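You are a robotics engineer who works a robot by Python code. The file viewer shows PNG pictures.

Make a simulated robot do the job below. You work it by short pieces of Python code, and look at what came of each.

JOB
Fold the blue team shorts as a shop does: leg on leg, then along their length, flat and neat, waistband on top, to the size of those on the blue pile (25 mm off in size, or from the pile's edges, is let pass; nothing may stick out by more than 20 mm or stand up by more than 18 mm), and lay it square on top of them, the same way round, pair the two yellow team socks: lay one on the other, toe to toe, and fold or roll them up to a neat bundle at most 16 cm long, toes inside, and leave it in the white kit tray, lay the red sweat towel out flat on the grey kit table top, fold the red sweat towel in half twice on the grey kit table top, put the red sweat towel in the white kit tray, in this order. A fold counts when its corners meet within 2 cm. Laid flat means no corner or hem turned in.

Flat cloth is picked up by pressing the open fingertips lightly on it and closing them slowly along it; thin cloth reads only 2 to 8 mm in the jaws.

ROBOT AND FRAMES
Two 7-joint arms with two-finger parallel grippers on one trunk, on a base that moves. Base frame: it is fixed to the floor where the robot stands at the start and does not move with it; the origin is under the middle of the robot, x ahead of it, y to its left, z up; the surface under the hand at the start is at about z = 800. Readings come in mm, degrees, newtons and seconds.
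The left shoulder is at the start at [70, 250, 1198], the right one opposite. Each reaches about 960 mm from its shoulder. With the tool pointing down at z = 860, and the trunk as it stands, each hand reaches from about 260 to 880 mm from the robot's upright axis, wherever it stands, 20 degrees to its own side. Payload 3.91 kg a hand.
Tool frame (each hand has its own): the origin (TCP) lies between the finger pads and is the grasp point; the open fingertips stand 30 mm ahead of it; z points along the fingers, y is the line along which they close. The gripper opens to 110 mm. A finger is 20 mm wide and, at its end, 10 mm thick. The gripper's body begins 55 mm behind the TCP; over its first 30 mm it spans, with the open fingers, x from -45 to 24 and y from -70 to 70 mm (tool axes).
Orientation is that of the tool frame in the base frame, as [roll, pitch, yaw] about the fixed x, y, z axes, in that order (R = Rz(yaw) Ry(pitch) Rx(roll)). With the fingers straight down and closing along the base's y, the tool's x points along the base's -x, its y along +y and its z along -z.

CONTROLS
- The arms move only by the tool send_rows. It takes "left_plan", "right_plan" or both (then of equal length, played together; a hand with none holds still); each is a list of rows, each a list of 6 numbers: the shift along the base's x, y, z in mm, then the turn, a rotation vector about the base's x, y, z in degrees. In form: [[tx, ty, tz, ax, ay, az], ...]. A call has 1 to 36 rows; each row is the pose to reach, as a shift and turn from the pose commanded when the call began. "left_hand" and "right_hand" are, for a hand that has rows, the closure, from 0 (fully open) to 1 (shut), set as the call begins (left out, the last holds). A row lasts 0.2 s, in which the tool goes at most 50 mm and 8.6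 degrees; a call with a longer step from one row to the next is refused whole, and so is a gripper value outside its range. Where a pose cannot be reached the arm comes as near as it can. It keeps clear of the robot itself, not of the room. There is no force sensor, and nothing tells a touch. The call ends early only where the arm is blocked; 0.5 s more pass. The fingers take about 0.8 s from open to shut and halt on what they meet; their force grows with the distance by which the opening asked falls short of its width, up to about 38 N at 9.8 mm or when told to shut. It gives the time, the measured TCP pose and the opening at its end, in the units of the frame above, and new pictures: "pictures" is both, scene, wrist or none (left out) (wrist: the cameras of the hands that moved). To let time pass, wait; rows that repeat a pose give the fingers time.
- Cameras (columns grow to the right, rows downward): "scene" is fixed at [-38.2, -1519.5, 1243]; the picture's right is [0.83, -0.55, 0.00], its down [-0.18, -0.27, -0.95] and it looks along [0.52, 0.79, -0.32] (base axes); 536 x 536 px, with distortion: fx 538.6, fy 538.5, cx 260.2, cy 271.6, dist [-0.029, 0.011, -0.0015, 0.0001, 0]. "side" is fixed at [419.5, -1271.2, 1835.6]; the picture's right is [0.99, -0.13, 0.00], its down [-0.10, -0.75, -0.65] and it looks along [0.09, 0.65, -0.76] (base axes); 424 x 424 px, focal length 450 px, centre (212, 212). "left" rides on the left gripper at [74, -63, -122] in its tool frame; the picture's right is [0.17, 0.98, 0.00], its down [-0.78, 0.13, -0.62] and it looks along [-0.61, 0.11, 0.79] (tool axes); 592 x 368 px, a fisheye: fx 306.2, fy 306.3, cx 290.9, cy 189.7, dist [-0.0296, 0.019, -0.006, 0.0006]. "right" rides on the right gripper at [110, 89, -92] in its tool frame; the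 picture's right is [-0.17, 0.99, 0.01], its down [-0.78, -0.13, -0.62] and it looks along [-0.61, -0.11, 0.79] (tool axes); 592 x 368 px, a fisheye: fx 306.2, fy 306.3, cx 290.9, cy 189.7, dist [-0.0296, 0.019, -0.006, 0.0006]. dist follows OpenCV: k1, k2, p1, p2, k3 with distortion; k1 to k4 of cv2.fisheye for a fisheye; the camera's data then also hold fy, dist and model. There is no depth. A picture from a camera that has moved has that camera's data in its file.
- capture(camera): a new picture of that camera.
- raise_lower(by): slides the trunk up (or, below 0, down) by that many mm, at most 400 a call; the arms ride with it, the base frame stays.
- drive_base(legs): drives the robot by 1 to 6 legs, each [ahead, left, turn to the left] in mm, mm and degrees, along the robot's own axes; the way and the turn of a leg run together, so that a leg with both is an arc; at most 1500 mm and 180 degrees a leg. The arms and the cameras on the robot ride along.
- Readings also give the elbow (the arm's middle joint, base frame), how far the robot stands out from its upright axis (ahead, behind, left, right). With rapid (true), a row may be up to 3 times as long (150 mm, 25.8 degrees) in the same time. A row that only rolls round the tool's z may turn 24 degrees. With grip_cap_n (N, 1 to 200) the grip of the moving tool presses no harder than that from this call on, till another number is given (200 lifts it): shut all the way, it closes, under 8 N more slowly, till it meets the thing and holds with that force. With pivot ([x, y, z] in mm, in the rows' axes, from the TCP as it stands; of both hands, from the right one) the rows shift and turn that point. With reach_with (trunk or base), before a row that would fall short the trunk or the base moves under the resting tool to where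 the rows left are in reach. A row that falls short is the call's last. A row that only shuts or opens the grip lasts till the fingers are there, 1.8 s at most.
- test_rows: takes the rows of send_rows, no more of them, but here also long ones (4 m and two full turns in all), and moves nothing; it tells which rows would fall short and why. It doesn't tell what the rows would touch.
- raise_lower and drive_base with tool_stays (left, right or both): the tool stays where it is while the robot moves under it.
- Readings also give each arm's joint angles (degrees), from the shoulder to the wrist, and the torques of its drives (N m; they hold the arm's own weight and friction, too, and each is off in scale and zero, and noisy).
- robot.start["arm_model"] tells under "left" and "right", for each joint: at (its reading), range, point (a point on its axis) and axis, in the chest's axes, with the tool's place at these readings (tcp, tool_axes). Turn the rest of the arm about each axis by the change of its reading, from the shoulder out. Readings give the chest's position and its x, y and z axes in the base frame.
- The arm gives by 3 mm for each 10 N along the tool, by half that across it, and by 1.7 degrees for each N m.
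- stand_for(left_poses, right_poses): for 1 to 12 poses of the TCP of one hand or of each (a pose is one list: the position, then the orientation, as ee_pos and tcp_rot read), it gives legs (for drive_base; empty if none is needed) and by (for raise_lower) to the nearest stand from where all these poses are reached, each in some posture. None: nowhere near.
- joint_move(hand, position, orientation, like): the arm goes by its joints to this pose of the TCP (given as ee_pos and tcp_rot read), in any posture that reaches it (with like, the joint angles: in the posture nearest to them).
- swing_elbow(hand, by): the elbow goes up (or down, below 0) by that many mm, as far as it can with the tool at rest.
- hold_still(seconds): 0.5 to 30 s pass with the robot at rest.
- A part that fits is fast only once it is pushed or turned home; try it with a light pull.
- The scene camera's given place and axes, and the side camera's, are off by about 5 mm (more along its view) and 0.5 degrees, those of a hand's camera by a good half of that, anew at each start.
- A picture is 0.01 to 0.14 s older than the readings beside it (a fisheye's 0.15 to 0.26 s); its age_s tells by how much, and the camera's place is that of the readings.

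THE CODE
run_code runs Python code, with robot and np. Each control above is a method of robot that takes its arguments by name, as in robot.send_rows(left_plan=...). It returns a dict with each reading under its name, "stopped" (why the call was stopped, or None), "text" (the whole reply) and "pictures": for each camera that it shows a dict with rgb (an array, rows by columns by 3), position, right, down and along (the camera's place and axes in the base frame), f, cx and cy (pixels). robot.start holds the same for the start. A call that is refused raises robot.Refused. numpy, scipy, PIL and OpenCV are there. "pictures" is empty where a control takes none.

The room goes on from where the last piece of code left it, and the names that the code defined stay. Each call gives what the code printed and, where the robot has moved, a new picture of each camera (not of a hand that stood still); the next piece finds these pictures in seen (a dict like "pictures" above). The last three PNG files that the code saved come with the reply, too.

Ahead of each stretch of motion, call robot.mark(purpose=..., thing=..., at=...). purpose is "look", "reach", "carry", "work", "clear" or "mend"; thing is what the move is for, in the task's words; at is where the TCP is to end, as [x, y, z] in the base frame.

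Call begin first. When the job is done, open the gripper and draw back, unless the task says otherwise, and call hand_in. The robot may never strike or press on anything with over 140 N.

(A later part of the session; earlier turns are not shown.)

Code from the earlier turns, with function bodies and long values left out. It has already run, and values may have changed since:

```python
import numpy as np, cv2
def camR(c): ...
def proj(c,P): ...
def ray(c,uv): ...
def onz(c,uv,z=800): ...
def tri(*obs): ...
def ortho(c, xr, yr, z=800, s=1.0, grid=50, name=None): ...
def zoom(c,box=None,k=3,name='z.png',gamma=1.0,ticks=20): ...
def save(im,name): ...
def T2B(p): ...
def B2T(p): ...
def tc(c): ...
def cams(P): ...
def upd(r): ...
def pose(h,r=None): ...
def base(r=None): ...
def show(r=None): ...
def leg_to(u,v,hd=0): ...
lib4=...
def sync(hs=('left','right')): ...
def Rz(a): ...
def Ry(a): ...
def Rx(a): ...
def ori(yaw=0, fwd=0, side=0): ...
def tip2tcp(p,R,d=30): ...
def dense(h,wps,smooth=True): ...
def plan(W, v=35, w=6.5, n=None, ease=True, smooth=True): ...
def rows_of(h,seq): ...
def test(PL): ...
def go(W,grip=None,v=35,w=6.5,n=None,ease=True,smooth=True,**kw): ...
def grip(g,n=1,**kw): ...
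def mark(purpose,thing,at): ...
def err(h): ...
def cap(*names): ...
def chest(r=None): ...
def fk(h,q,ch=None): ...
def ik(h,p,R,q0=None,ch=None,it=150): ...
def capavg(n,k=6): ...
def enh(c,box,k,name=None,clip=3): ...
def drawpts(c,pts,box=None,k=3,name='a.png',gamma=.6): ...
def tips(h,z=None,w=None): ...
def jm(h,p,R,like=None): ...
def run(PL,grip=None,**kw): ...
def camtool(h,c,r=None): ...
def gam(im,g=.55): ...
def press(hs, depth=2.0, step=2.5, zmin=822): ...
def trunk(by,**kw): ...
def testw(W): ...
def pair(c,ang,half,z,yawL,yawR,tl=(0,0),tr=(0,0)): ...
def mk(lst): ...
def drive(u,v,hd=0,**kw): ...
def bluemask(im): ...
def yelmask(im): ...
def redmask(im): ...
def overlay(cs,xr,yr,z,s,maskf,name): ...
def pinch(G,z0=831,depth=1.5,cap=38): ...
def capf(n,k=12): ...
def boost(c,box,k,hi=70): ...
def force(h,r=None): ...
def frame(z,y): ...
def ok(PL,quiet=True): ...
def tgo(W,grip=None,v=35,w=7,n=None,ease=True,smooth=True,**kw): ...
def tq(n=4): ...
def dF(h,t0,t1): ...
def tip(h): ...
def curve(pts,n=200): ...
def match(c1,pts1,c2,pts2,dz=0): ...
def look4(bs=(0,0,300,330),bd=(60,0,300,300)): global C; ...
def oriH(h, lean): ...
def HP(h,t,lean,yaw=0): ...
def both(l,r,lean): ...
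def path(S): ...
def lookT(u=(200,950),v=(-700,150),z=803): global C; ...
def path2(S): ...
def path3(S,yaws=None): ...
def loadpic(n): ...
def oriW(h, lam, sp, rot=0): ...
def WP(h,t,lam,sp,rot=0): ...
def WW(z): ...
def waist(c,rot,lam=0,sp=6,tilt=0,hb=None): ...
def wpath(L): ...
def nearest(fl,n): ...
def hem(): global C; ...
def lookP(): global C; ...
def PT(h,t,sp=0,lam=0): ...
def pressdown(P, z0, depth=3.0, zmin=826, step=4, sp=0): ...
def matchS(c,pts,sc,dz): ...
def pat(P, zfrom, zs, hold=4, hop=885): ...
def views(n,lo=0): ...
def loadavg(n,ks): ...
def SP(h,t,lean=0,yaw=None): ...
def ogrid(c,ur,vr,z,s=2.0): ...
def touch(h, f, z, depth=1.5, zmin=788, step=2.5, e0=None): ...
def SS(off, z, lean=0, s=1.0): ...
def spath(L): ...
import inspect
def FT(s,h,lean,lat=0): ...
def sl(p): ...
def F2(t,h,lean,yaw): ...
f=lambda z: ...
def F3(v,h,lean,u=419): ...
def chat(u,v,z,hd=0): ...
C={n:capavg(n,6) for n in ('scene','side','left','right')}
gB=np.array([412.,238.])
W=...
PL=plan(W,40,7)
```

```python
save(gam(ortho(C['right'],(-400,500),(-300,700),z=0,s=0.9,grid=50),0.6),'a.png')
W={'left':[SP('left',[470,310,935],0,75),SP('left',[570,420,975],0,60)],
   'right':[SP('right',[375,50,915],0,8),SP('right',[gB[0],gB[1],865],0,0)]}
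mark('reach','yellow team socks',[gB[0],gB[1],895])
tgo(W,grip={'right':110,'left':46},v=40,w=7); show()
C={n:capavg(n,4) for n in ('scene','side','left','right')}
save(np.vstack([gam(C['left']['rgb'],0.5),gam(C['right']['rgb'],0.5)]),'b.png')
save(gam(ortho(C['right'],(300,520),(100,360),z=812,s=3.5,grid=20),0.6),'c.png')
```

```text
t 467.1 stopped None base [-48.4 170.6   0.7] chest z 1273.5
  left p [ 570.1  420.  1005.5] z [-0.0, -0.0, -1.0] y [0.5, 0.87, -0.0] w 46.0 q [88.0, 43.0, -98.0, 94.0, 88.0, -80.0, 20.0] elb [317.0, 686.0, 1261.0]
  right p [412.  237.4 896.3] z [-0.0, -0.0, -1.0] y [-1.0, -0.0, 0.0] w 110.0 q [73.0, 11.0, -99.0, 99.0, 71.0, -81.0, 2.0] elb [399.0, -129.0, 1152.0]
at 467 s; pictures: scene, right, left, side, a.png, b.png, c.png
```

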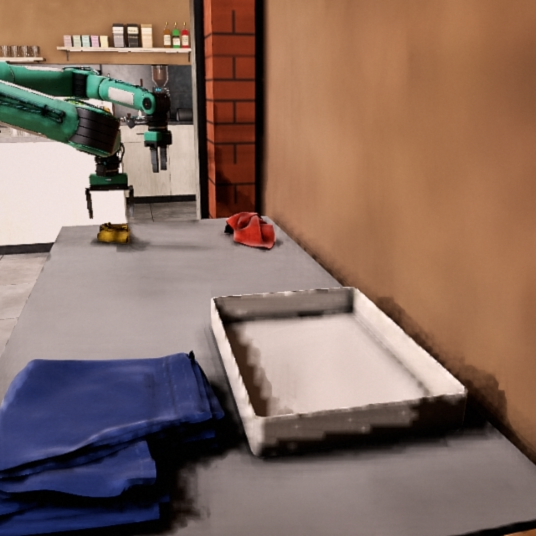

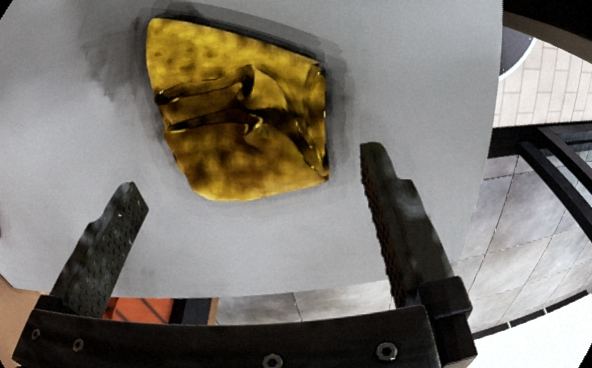

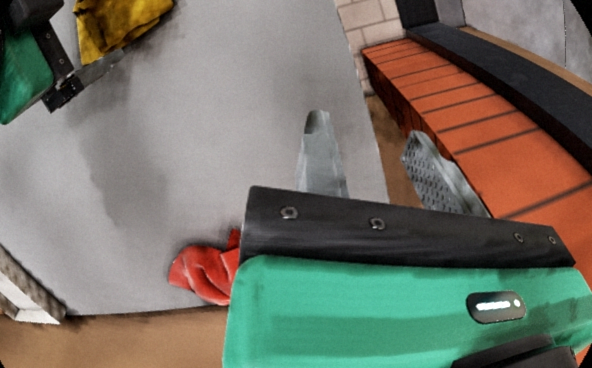

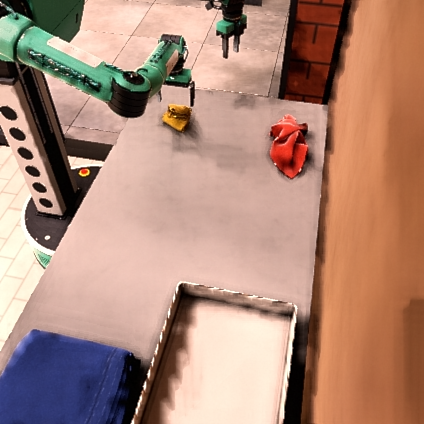

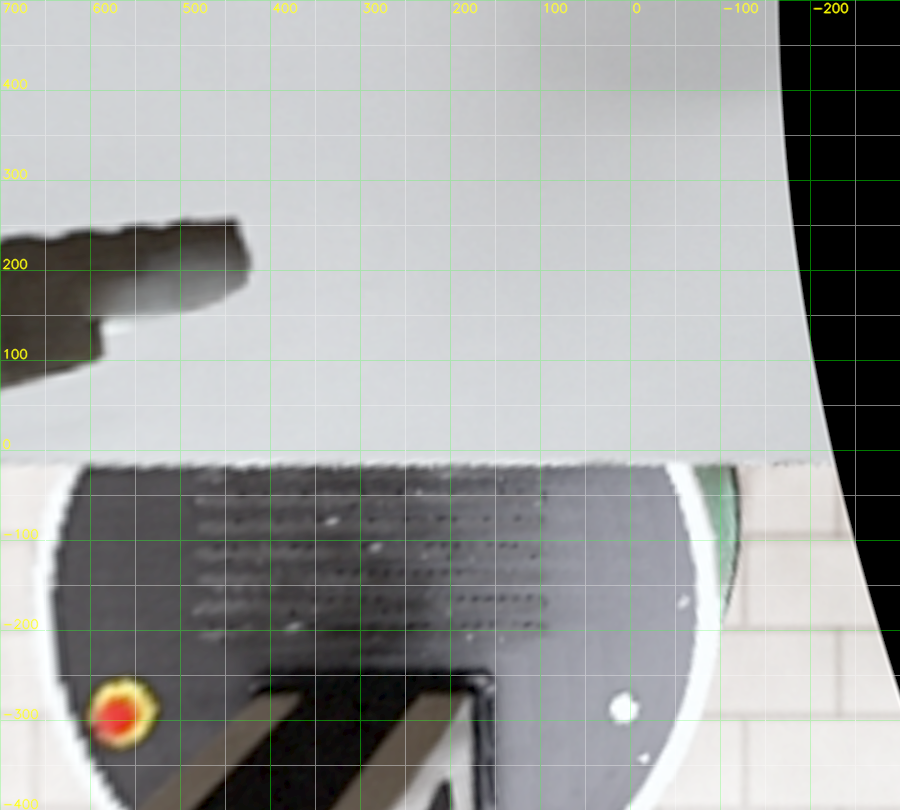

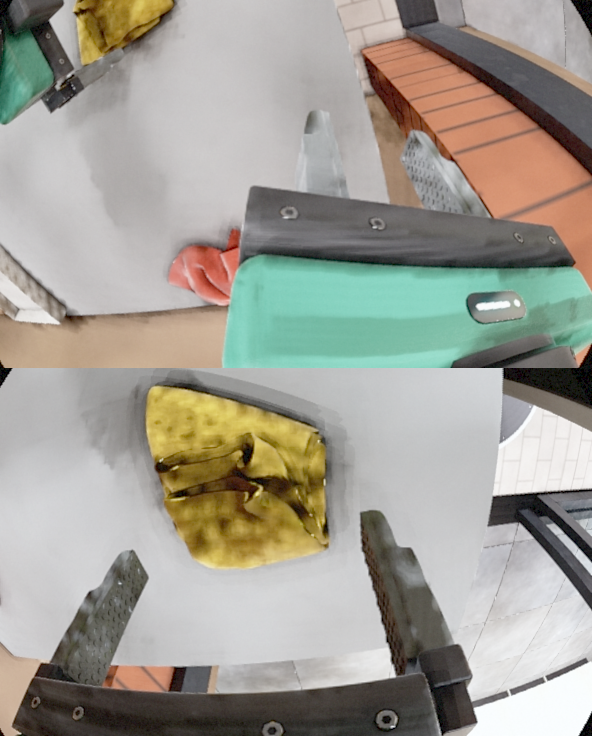

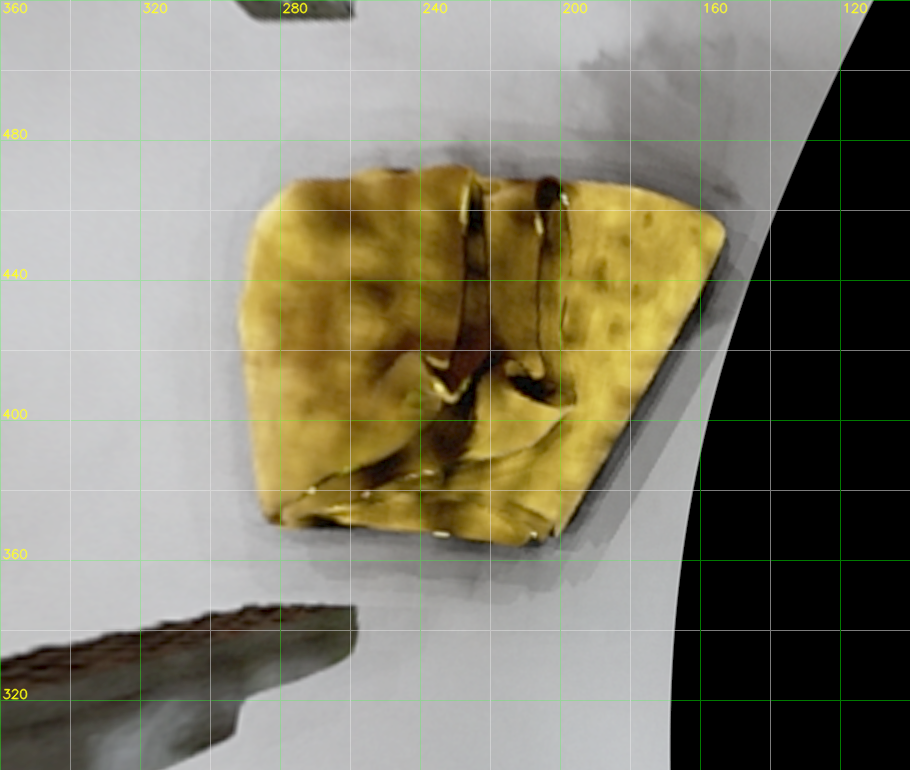

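```python
gB=np.array([415.,236.])
mark('reach','yellow team socks',[gB[0],gB[1],833])
tgo({'right':[SP('right',[gB[0],gB[1],802.5],0,0)]},v=18)
print(err('right'))
for w in (95,80,66): grip({'right':w},1)
grip({'right':66},1)
show()
C={n:capavg(n,4) for n in ('scene','side','left','right')}
zoom(C['scene'],(70,190,170,270),9,'a.png',0.5)
zoom(C['right'],(80,0,440,280),2.7,'b.png',0.5)
zoom(C['left'],(0,0,220,140),4,'c.png',0.5)
```

```text
[-0.4 -0.2  0.8]
t 475.8 stopped None base [-48.4 170.6   0.7] chest z 1273.5
  left p [ 570.   419.7 1005.1] z [-0.0, -0.0, -1.0] y [0.5, 0.87, -0.01] w 46.0 q [88.0, 43.0, -98.0, 94.0, 88.0, -80.0, 20.0] elb [317.0, 686.0, 1261.0]
  right p [413.9 235.6 833.7] z [0.0, -0.0, -1.0] y [-1.0, -0.0, -0.0] w 65.9 q [68.0, 10.0, -102.0, 94.0, 66.0, -77.0, -1.0] elb [388.0, -123.0, 1119.0]
at 476 s; pictures: scene, right, side, a.png, b.png, c.png
```

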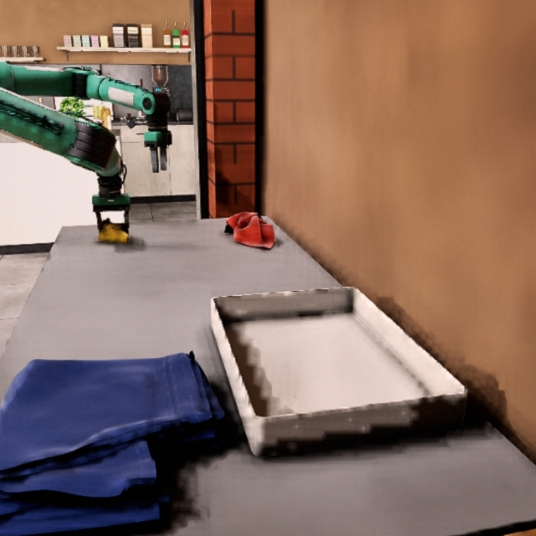

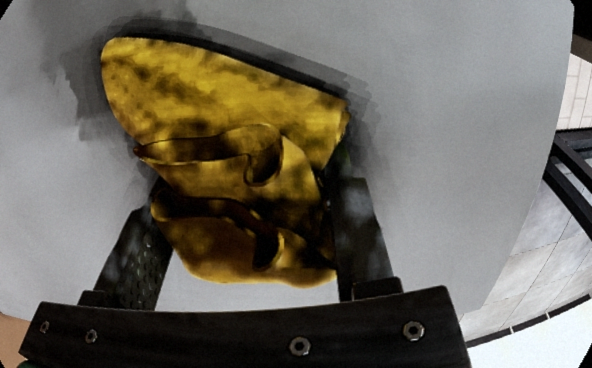

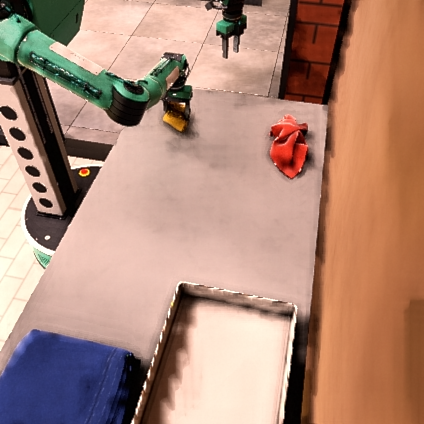

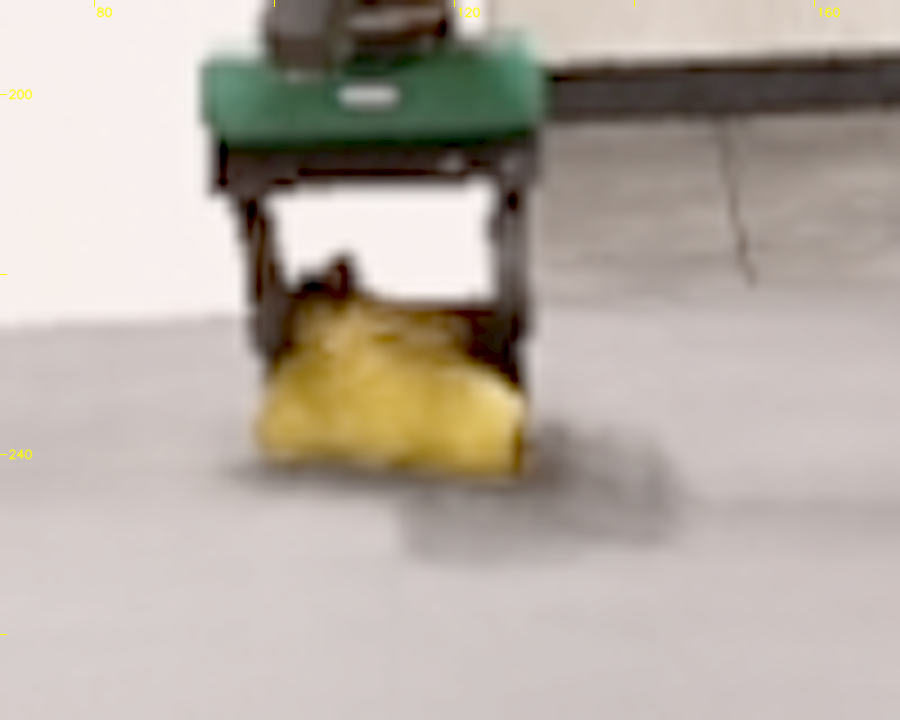

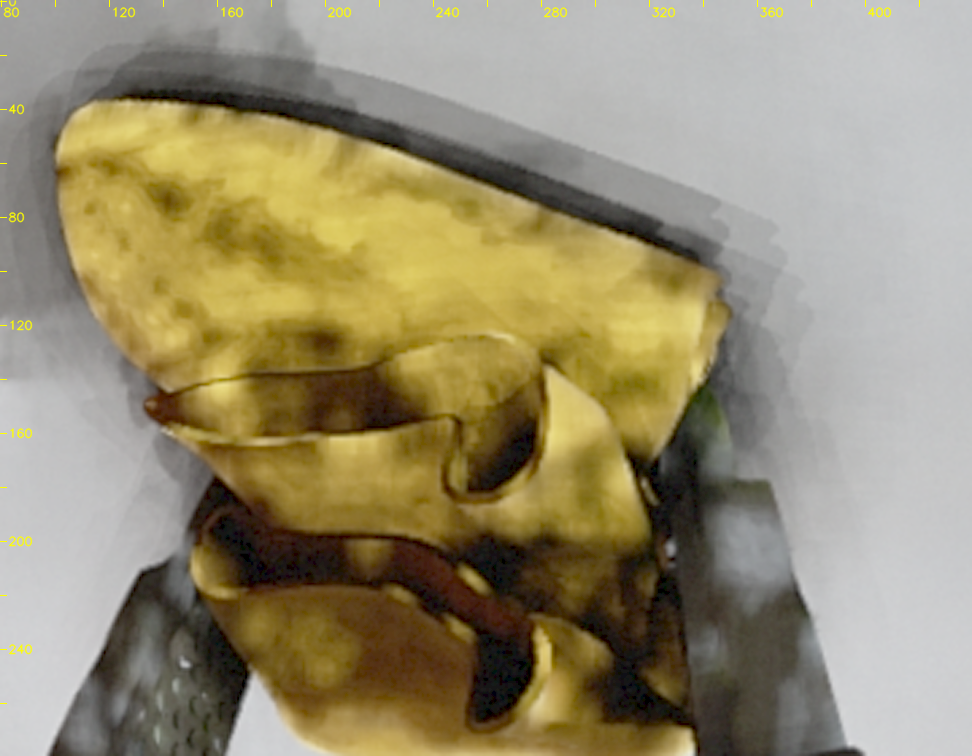

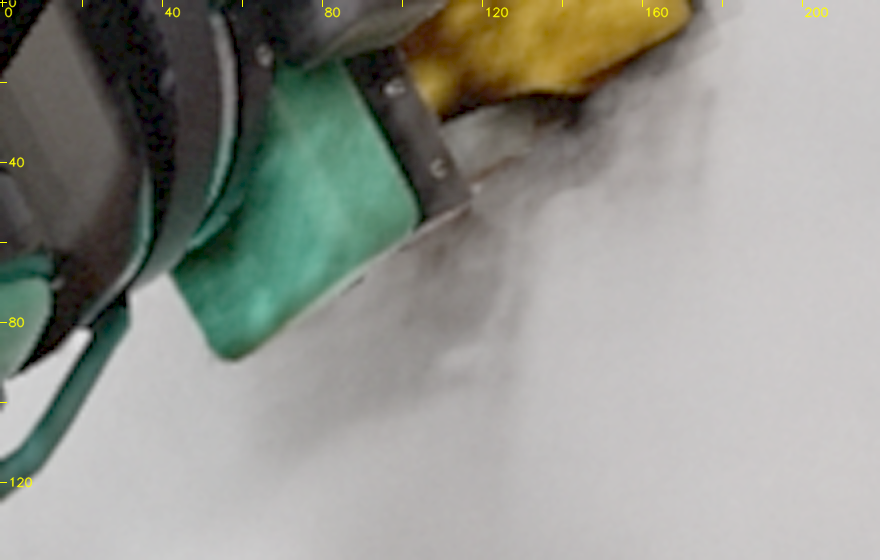

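```python
mark('carry','yellow team socks',[gB[0],gB[1]-10,865])
grip({'right':55},1)
tgo({'right':[SP('right',[gB[0],gB[1]-3,832],0,0)]},v=12)
show()
C={n:capavg(n,4) for n in ('scene','side','left','right')}
zoom(C['scene'],(70,180,170,260),9,'a.png',0.5)
zoom(C['right'],(80,0,440,300),2.7,'b.png',0.5)
zoom(C['left'],(0,0,220,140),4,'c.png',0.5)
```

```text
t 477.8 stopped None base [-48.4 170.6   0.7] chest z 1272.6
  left p [ 570.   419.6 1005.2] z [-0.0, -0.0, -1.0] y [0.5, 0.87, -0.01] w 46.0 q [89.0, 43.0, -99.0, 94.0, 88.0, -80.0, 20.0] elb [318.0, 686.0, 1264.0]
  right p [414.6 232.9 863.6] z [-0.0, -0.01, -1.0] y [-1.0, -0.0, 0.0] w 54.6 q [70.0, 11.0, -101.0, 96.0, 69.0, -79.0, 0.0] elb [394.0, -128.0, 1137.0]
at 478 s; pictures: scene, right, side, a.png, b.png, c.png
```

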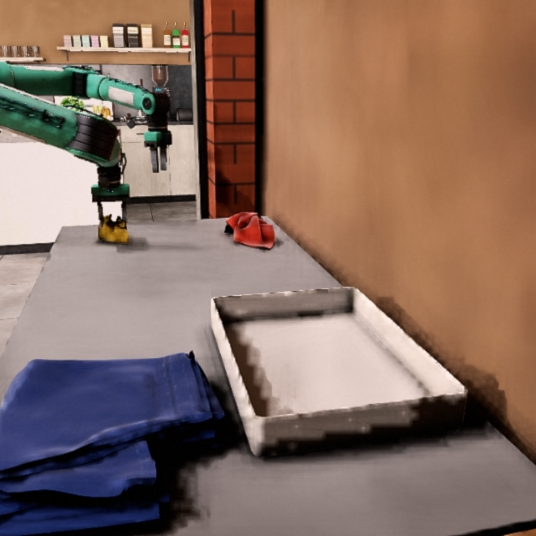

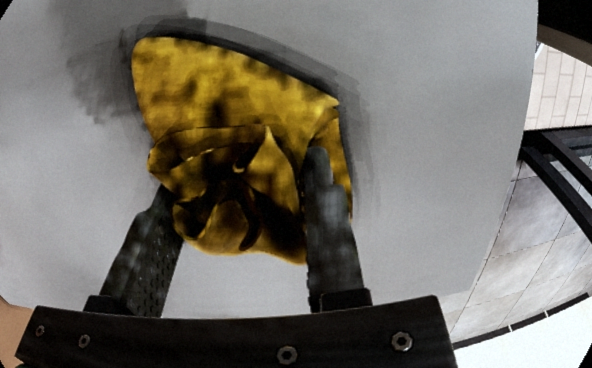

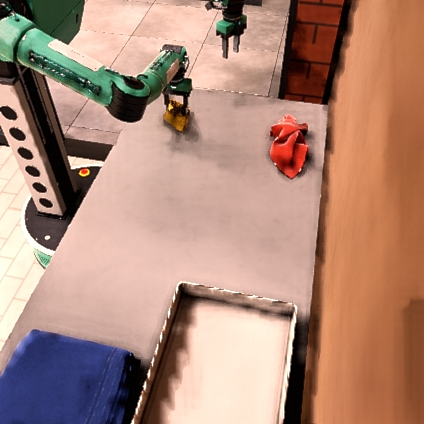

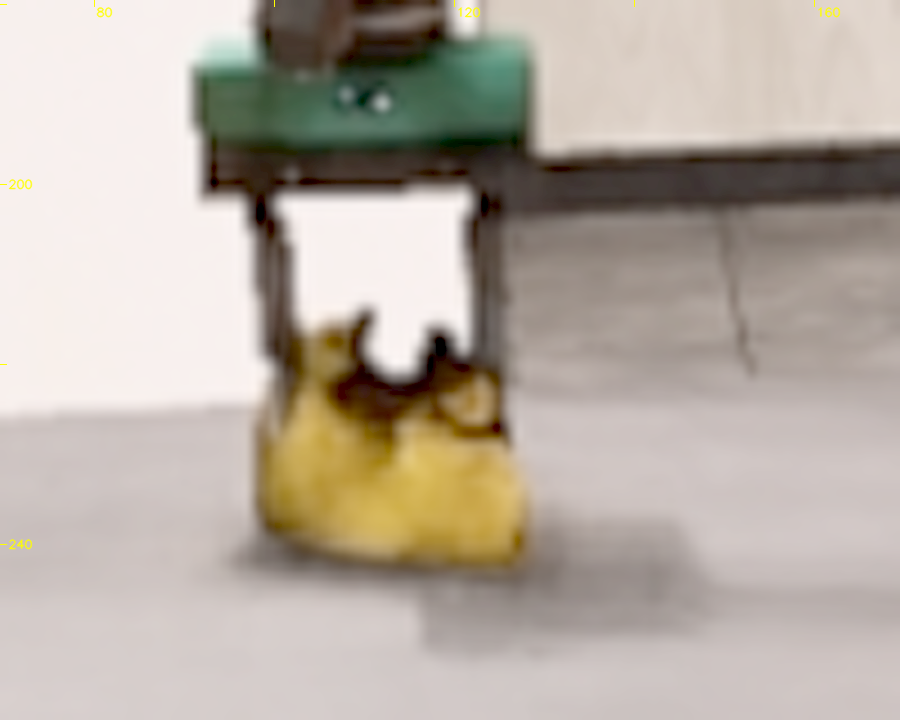

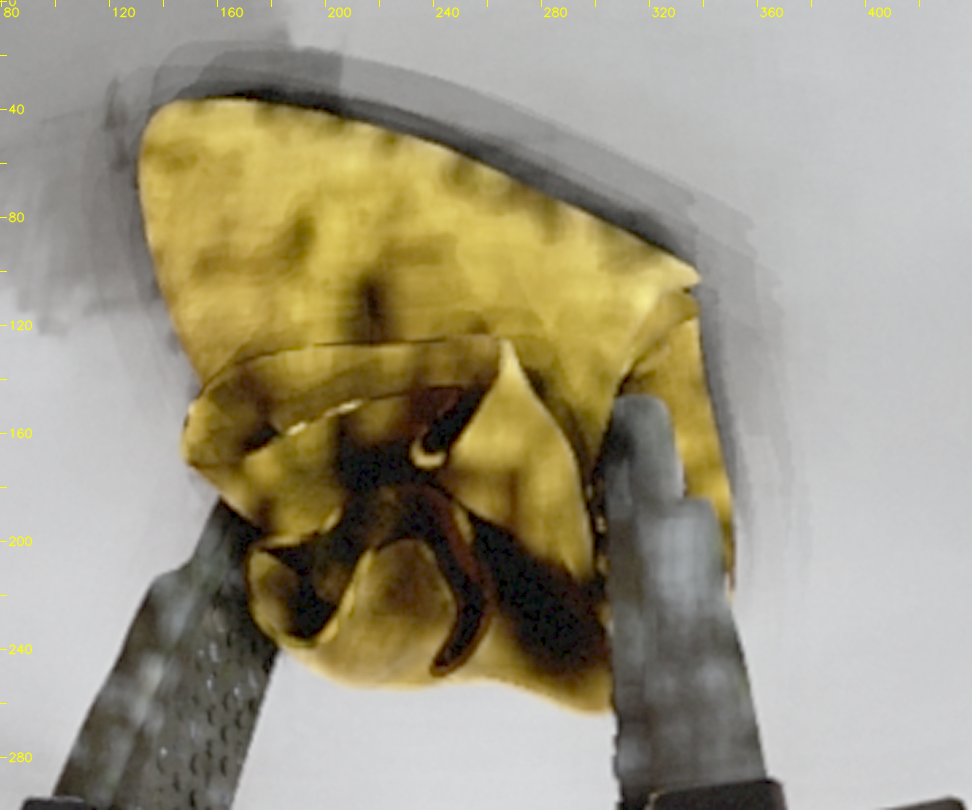

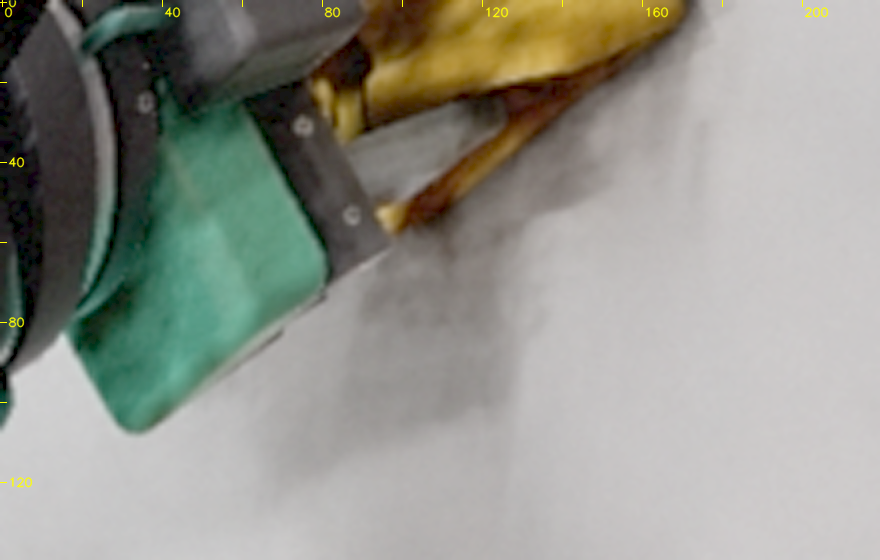

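```python
mark('carry','yellow team socks',[425,200,930])
grip({'right':40},1); grip({'right':26},1)
tgo({'right':[SP('right',[gB[0],gB[1]-6,860],0,0),SP('right',[425,205,895],0,0)]},v=14)
show()
C={n:capavg(n,4) for n in ('scene','side','left','right')}
zoom(C['scene'],(60,160,170,260),8,'a.png',0.5)
zoom(C['right'],(80,0,440,300),2.7,'b.png',0.5)
zoom(C['left'],(0,0,220,140),4,'c.png',0.5)
```

```text
t 481.6 stopped None base [-48.4 170.6   0.7] chest z 1272.6
  left p [ 570.   419.5 1005.2] z [-0.0, -0.0, -1.0] y [0.5, 0.87, -0.01] w 46.0 q [89.0, 43.0, -99.0, 94.0, 88.0, -80.0, 20.0] elb [317.0, 686.0, 1264.0]
  right p [424.7 204.5 925.5] z [-0.0, -0.0, -1.0] y [-1.0, -0.0, 0.0] w 26.1 q [75.0, 16.0, -97.0, 103.0, 73.0, -83.0, -0.0] elb [398.0, -162.0, 1169.0]
at 482 s; pictures: scene, right, side, a.png, b.png, c.png
```

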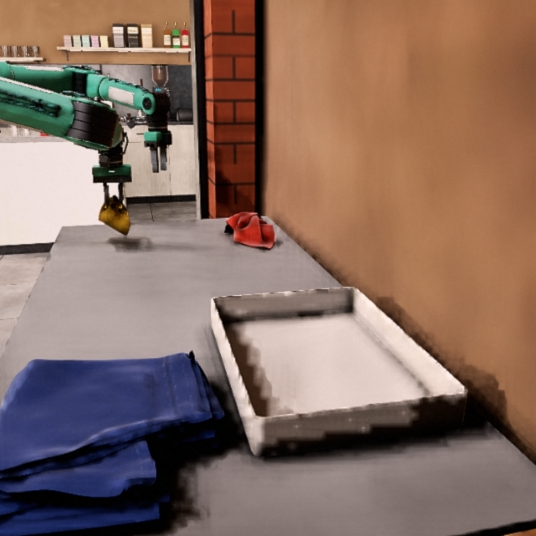

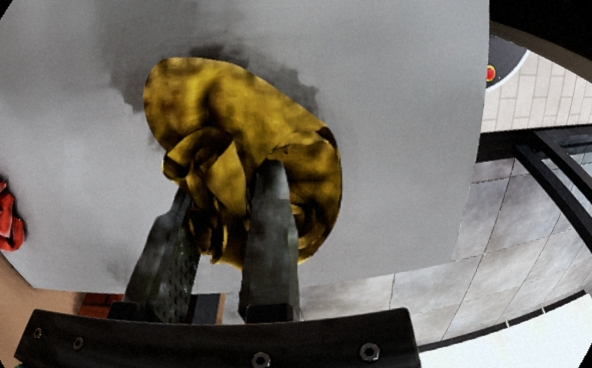

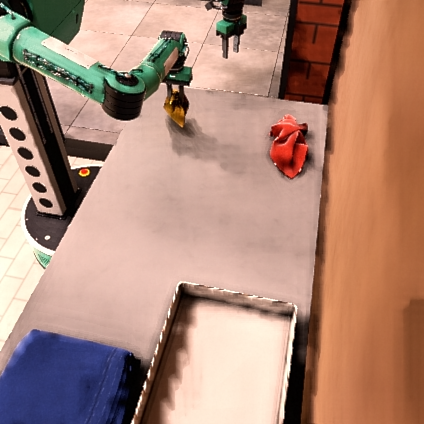

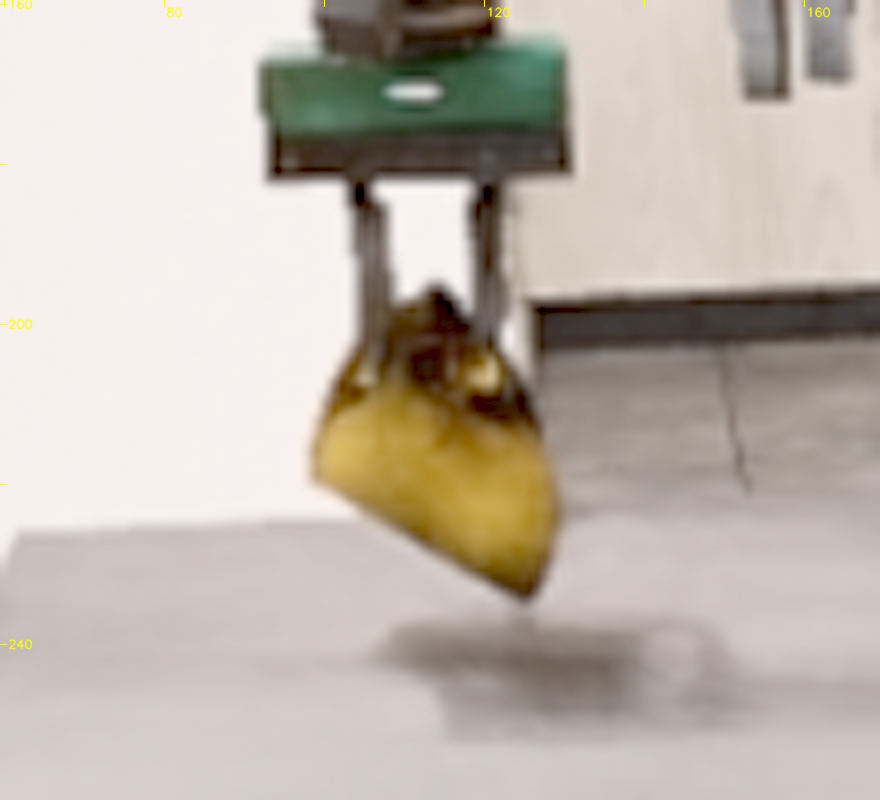

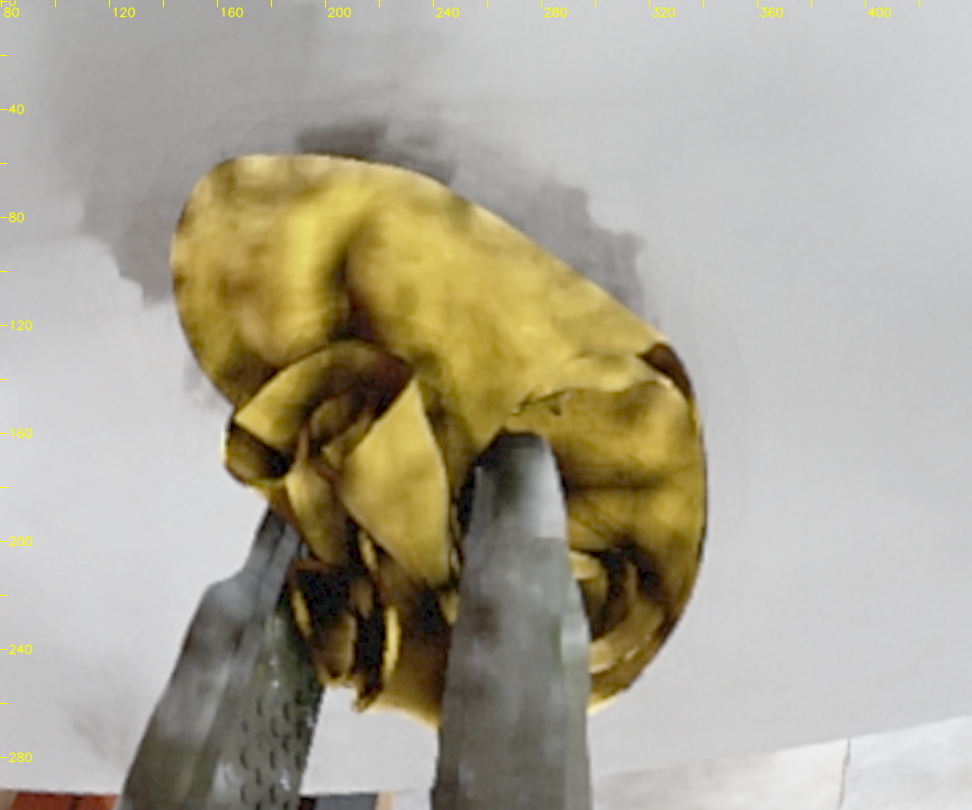

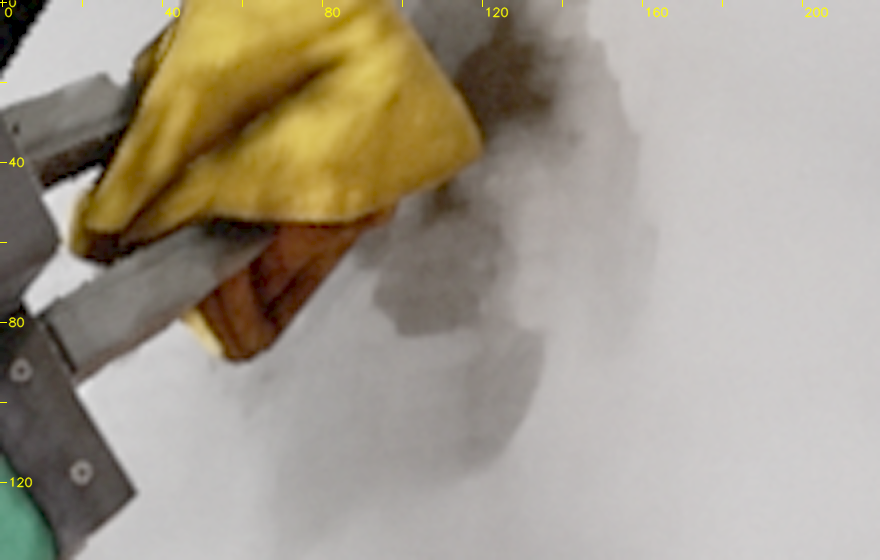

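```python
mark('carry','yellow team socks',[690,-590,990])
grip({'right':18},1)
r=drive(0,-120,0); show()
p=tip('right'); print(p)
W={'right':[SP('right',[560,-300,950],0,0),SP('right',[688,-585,962],0,0)]}
tgo(W,v=42,w=7); show()
C={n:capavg(n,4) for n in ('scene','side','left','right')}
zoom(C['scene'],(150,130,480,470),2.8,'a.png',0.6)
save(np.vstack([gam(C['left']['rgb'],0.5),gam(C['right']['rgb'],0.5)]),'b.png')
save(gam(ortho(C['right'],(560,940),(-760,-400),z=805,s=2.4,grid=20),0.6),'c.png')
```

```text
t 484.9 stopped None base [  -3.4 -114.9    0.1] chest z 1272.6
  left p [ 620.8  126.2 1004.9] z [-0.0, -0.0, -1.0] y [0.51, 0.86, -0.0] w 46.0 q [89.0, 43.0, -100.0, 94.0, 88.0, -80.0, 20.0] elb [370.0, 393.0, 1264.0]
  right p [472.9 -87.7 926.3] z [-0.0, -0.01, -1.0] y [-1.0, 0.01, -0.0] w 18.7 q [75.0, 16.0, -97.0, 103.0, 73.0, -83.0, -0.0] elb [445.0, -455.0, 1170.0]
[472.9 -87.9 896.3]
t 488.9 stopped None base [  -3.4 -114.9    0.1] chest z 1271.8
  left p [ 621.3  122.8 1005.5] z [-0.0, 0.0, -1.0] y [0.51, 0.86, 0.0] w 46.0 q [89.0, 43.0, -99.0, 94.0, 88.0, -80.0, 20.0] elb [371.0, 393.0, 1263.0]
  right p [ 687.8 -586.9  991.6] z [0.0, -0.0, -1.0] y [-1.0, -0.0, -0.0] w 18.7 q [82.0, 52.0, -90.0, 69.0, 88.0, -82.0, -74.0] elb [326.0, -672.0, 1237.0]
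at 489 s; pictures: scene, right, left, side, a.png, b.png, c.png
```

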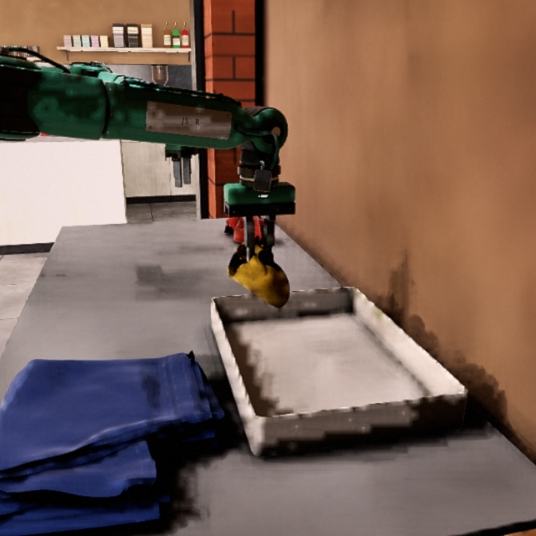

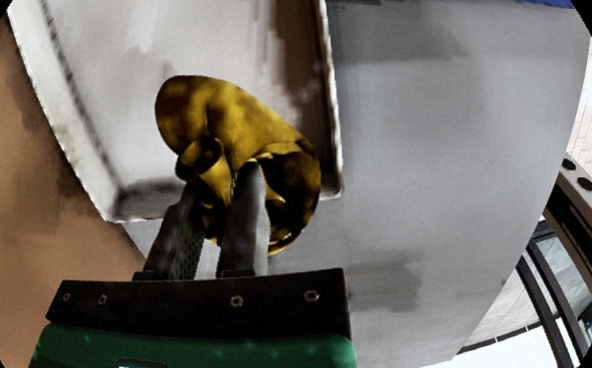

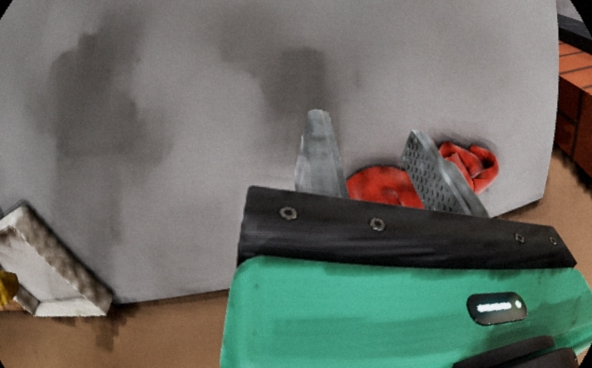

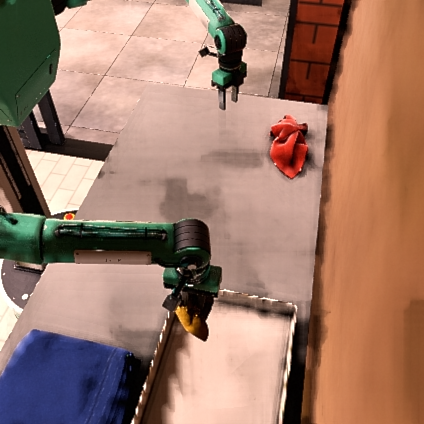

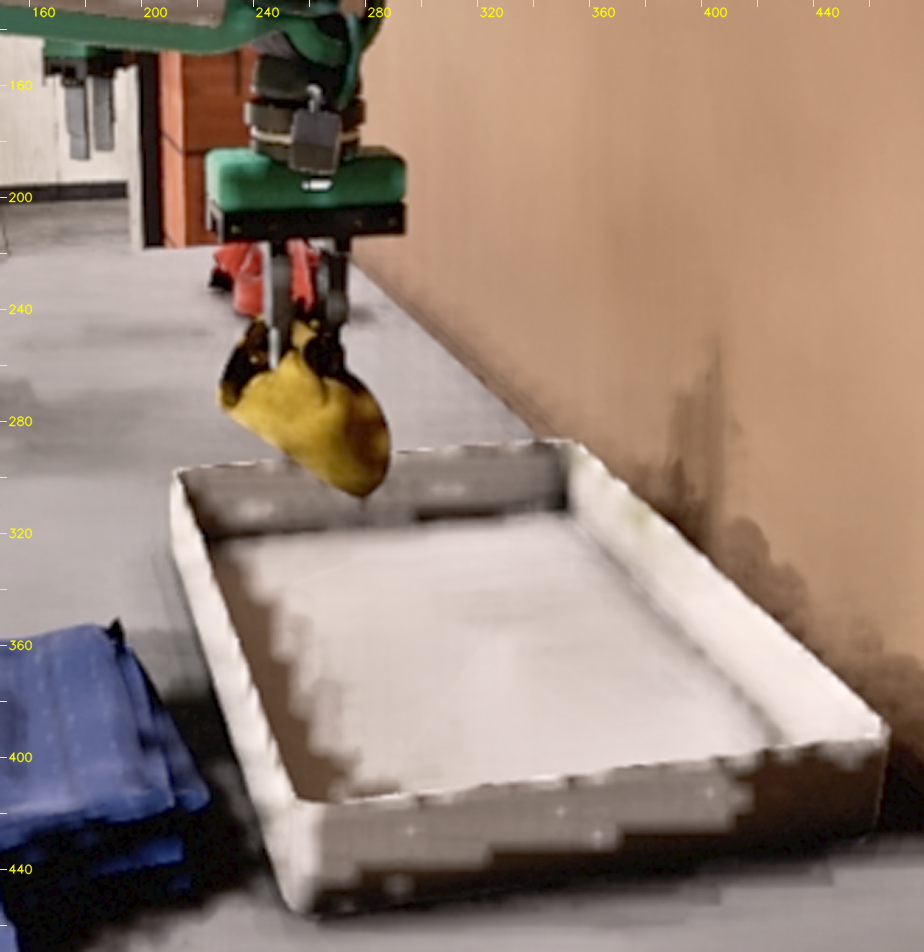

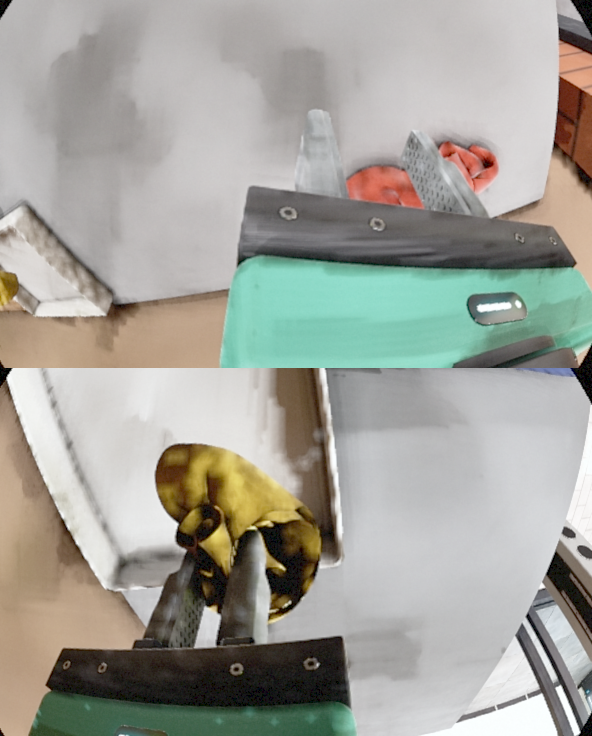

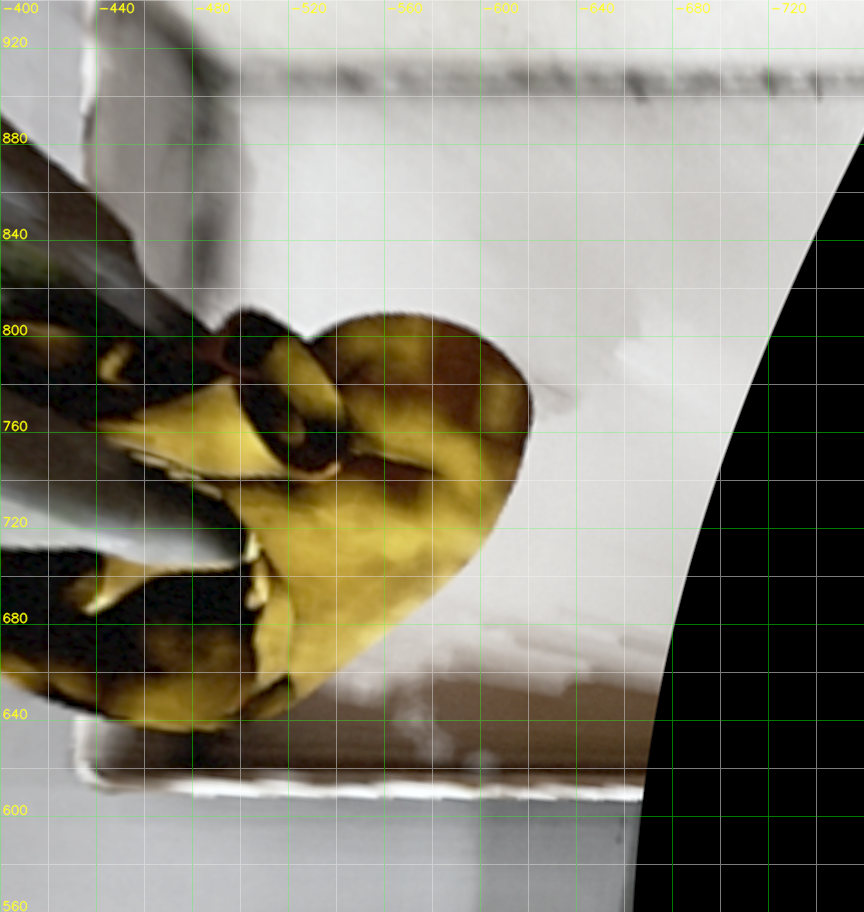

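```python
mark('carry','yellow team socks',[683,-550,848])
W={'right':[SP('right',[692,-596,892],0,0),SP('right',[688,-574,850],0,0),SP('right',[683,-550,818],0,0)]}
tgo(W,v=20,w=7); show(); print(err('right'))
C={n:capavg(n,4) for n in ('scene','side','left','right')}
zoom(C['scene'],(190,240,340,390),6,'a.png',0.6)
zoom(C['right'],(80,0,440,300),2.7,'b.png',0.5)
zoom(C['side'],(150,270,250,370),8,'c.png',0.6)
```

```text
t 491.3 stopped None base [  -3.4 -114.9    0.1] chest z 1272.1
  left p [ 621.1  123.1 1005.5] z [-0.0, 0.0, -1.0] y [0.51, 0.86, 0.0] w 46.0 q [89.0, 43.0, -99.0, 94.0, 88.0, -80.0, 20.0] elb [371.0, 393.0, 1263.0]
  right p [ 683.2 -551.2  850. ] z [0.0, 0.01, -1.0] y [-1.0, -0.0, -0.0] w 18.7 q [71.0, 46.0, -94.0, 63.0, 86.0, -68.0, -72.0] elb [345.0, -640.0, 1178.0]
[ 0.2 -1.2  2. ]
at 491 s; pictures: scene, right, side, a.png, b.png, c.png
```

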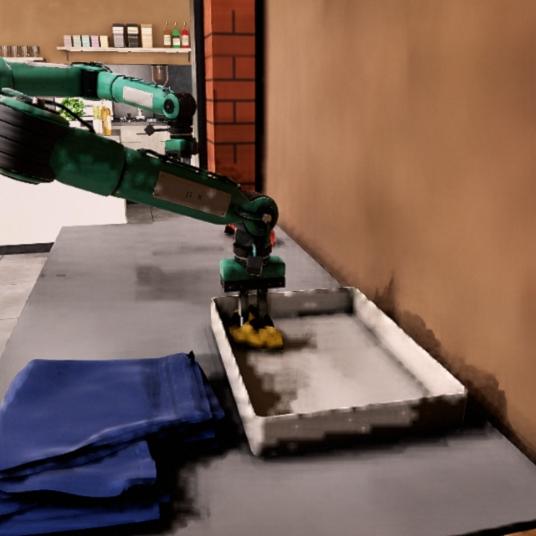

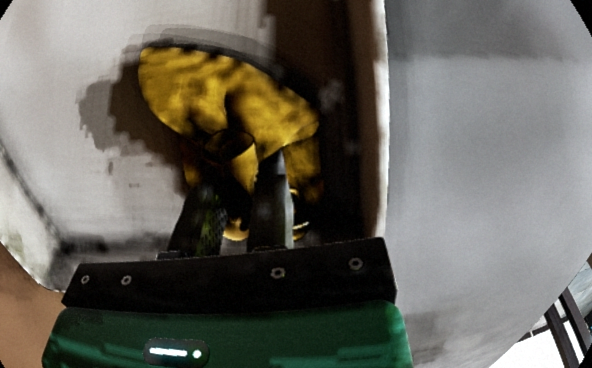

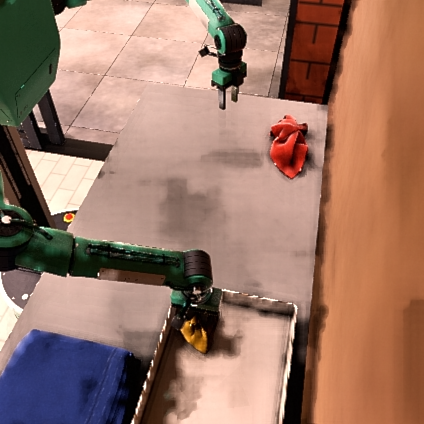

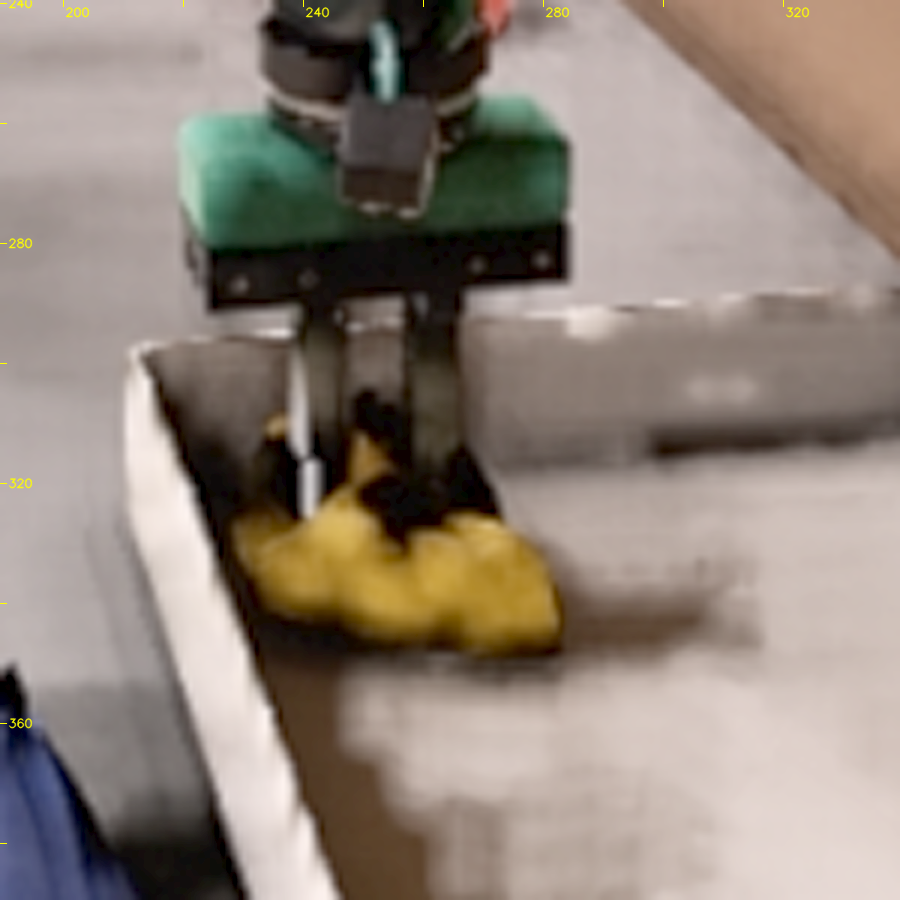

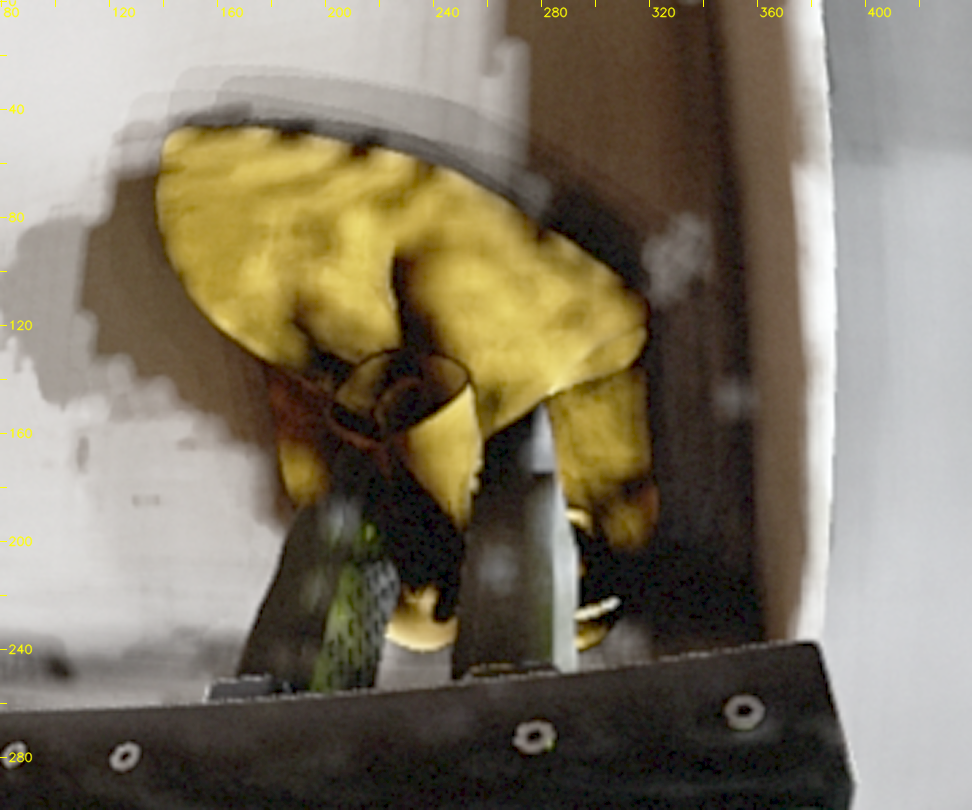

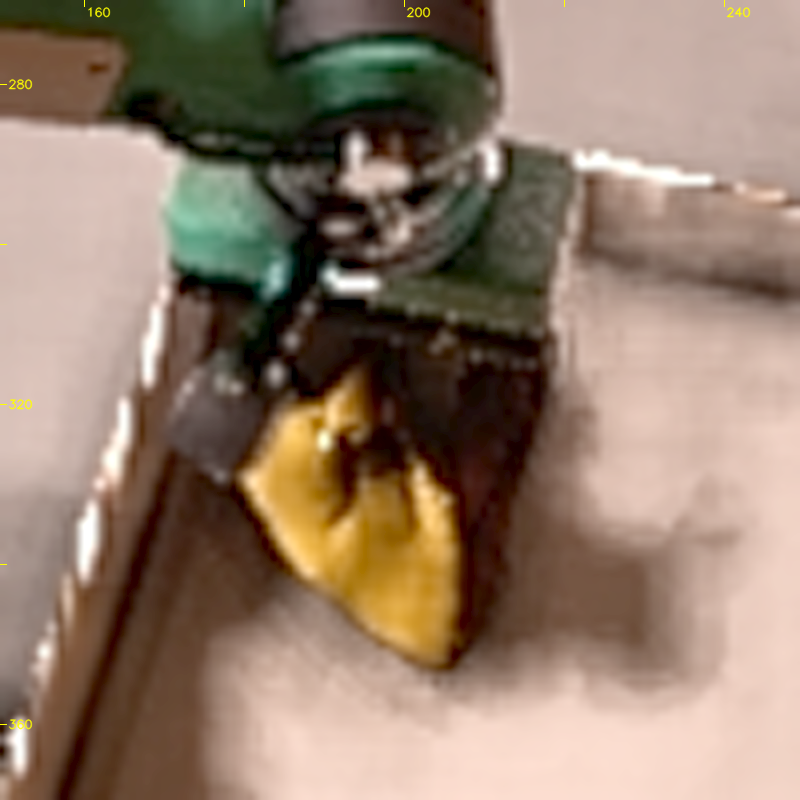

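```python
mark('clear','yellow team socks',[685,-550,930])
run({'right':[SP('right',[684,-550,820],0,0)]},{'right':50})
run({'right':[SP('right',[686,-550,822],0,0)]},{'right':92})
tgo({'right':[SP('right',[686,-550,900],0,0)]},v=25); show()
C={n:capavg(n,4) for n in ('scene','side','left','right')}
zoom(C['scene'],(190,240,340,390),6,'a.png',0.5)
zoom(C['right'],(100,20,380,240),3.5,'b.png',0.45)
save(gam(ortho(C['right'],(590,800),(-680,-440),z=818,s=3.8,grid=20),0.5),'c.png')
```

```text
t 494.2 stopped None base [  -3.4 -114.9    0.1] chest z 1272.0
  left p [ 621.3  122.9 1005.5] z [-0.0, 0.0, -1.0] y [0.51, 0.86, 0.0] w 46.0 q [89.0, 43.0, -99.0, 94.0, 88.0, -80.0, 20.0] elb [371.0, 393.0, 1263.0]
  right p [ 686.1 -551.7  929.6] z [-0.0, 0.01, -1.0] y [-1.0, -0.0, 0.0] w 91.7 q [77.0, 49.0, -91.0, 69.0, 86.0, -76.0, -70.0] elb [337.0, -657.0, 1209.0]
at 494 s; pictures: scene, right, side, a.png, b.png, c.png
```

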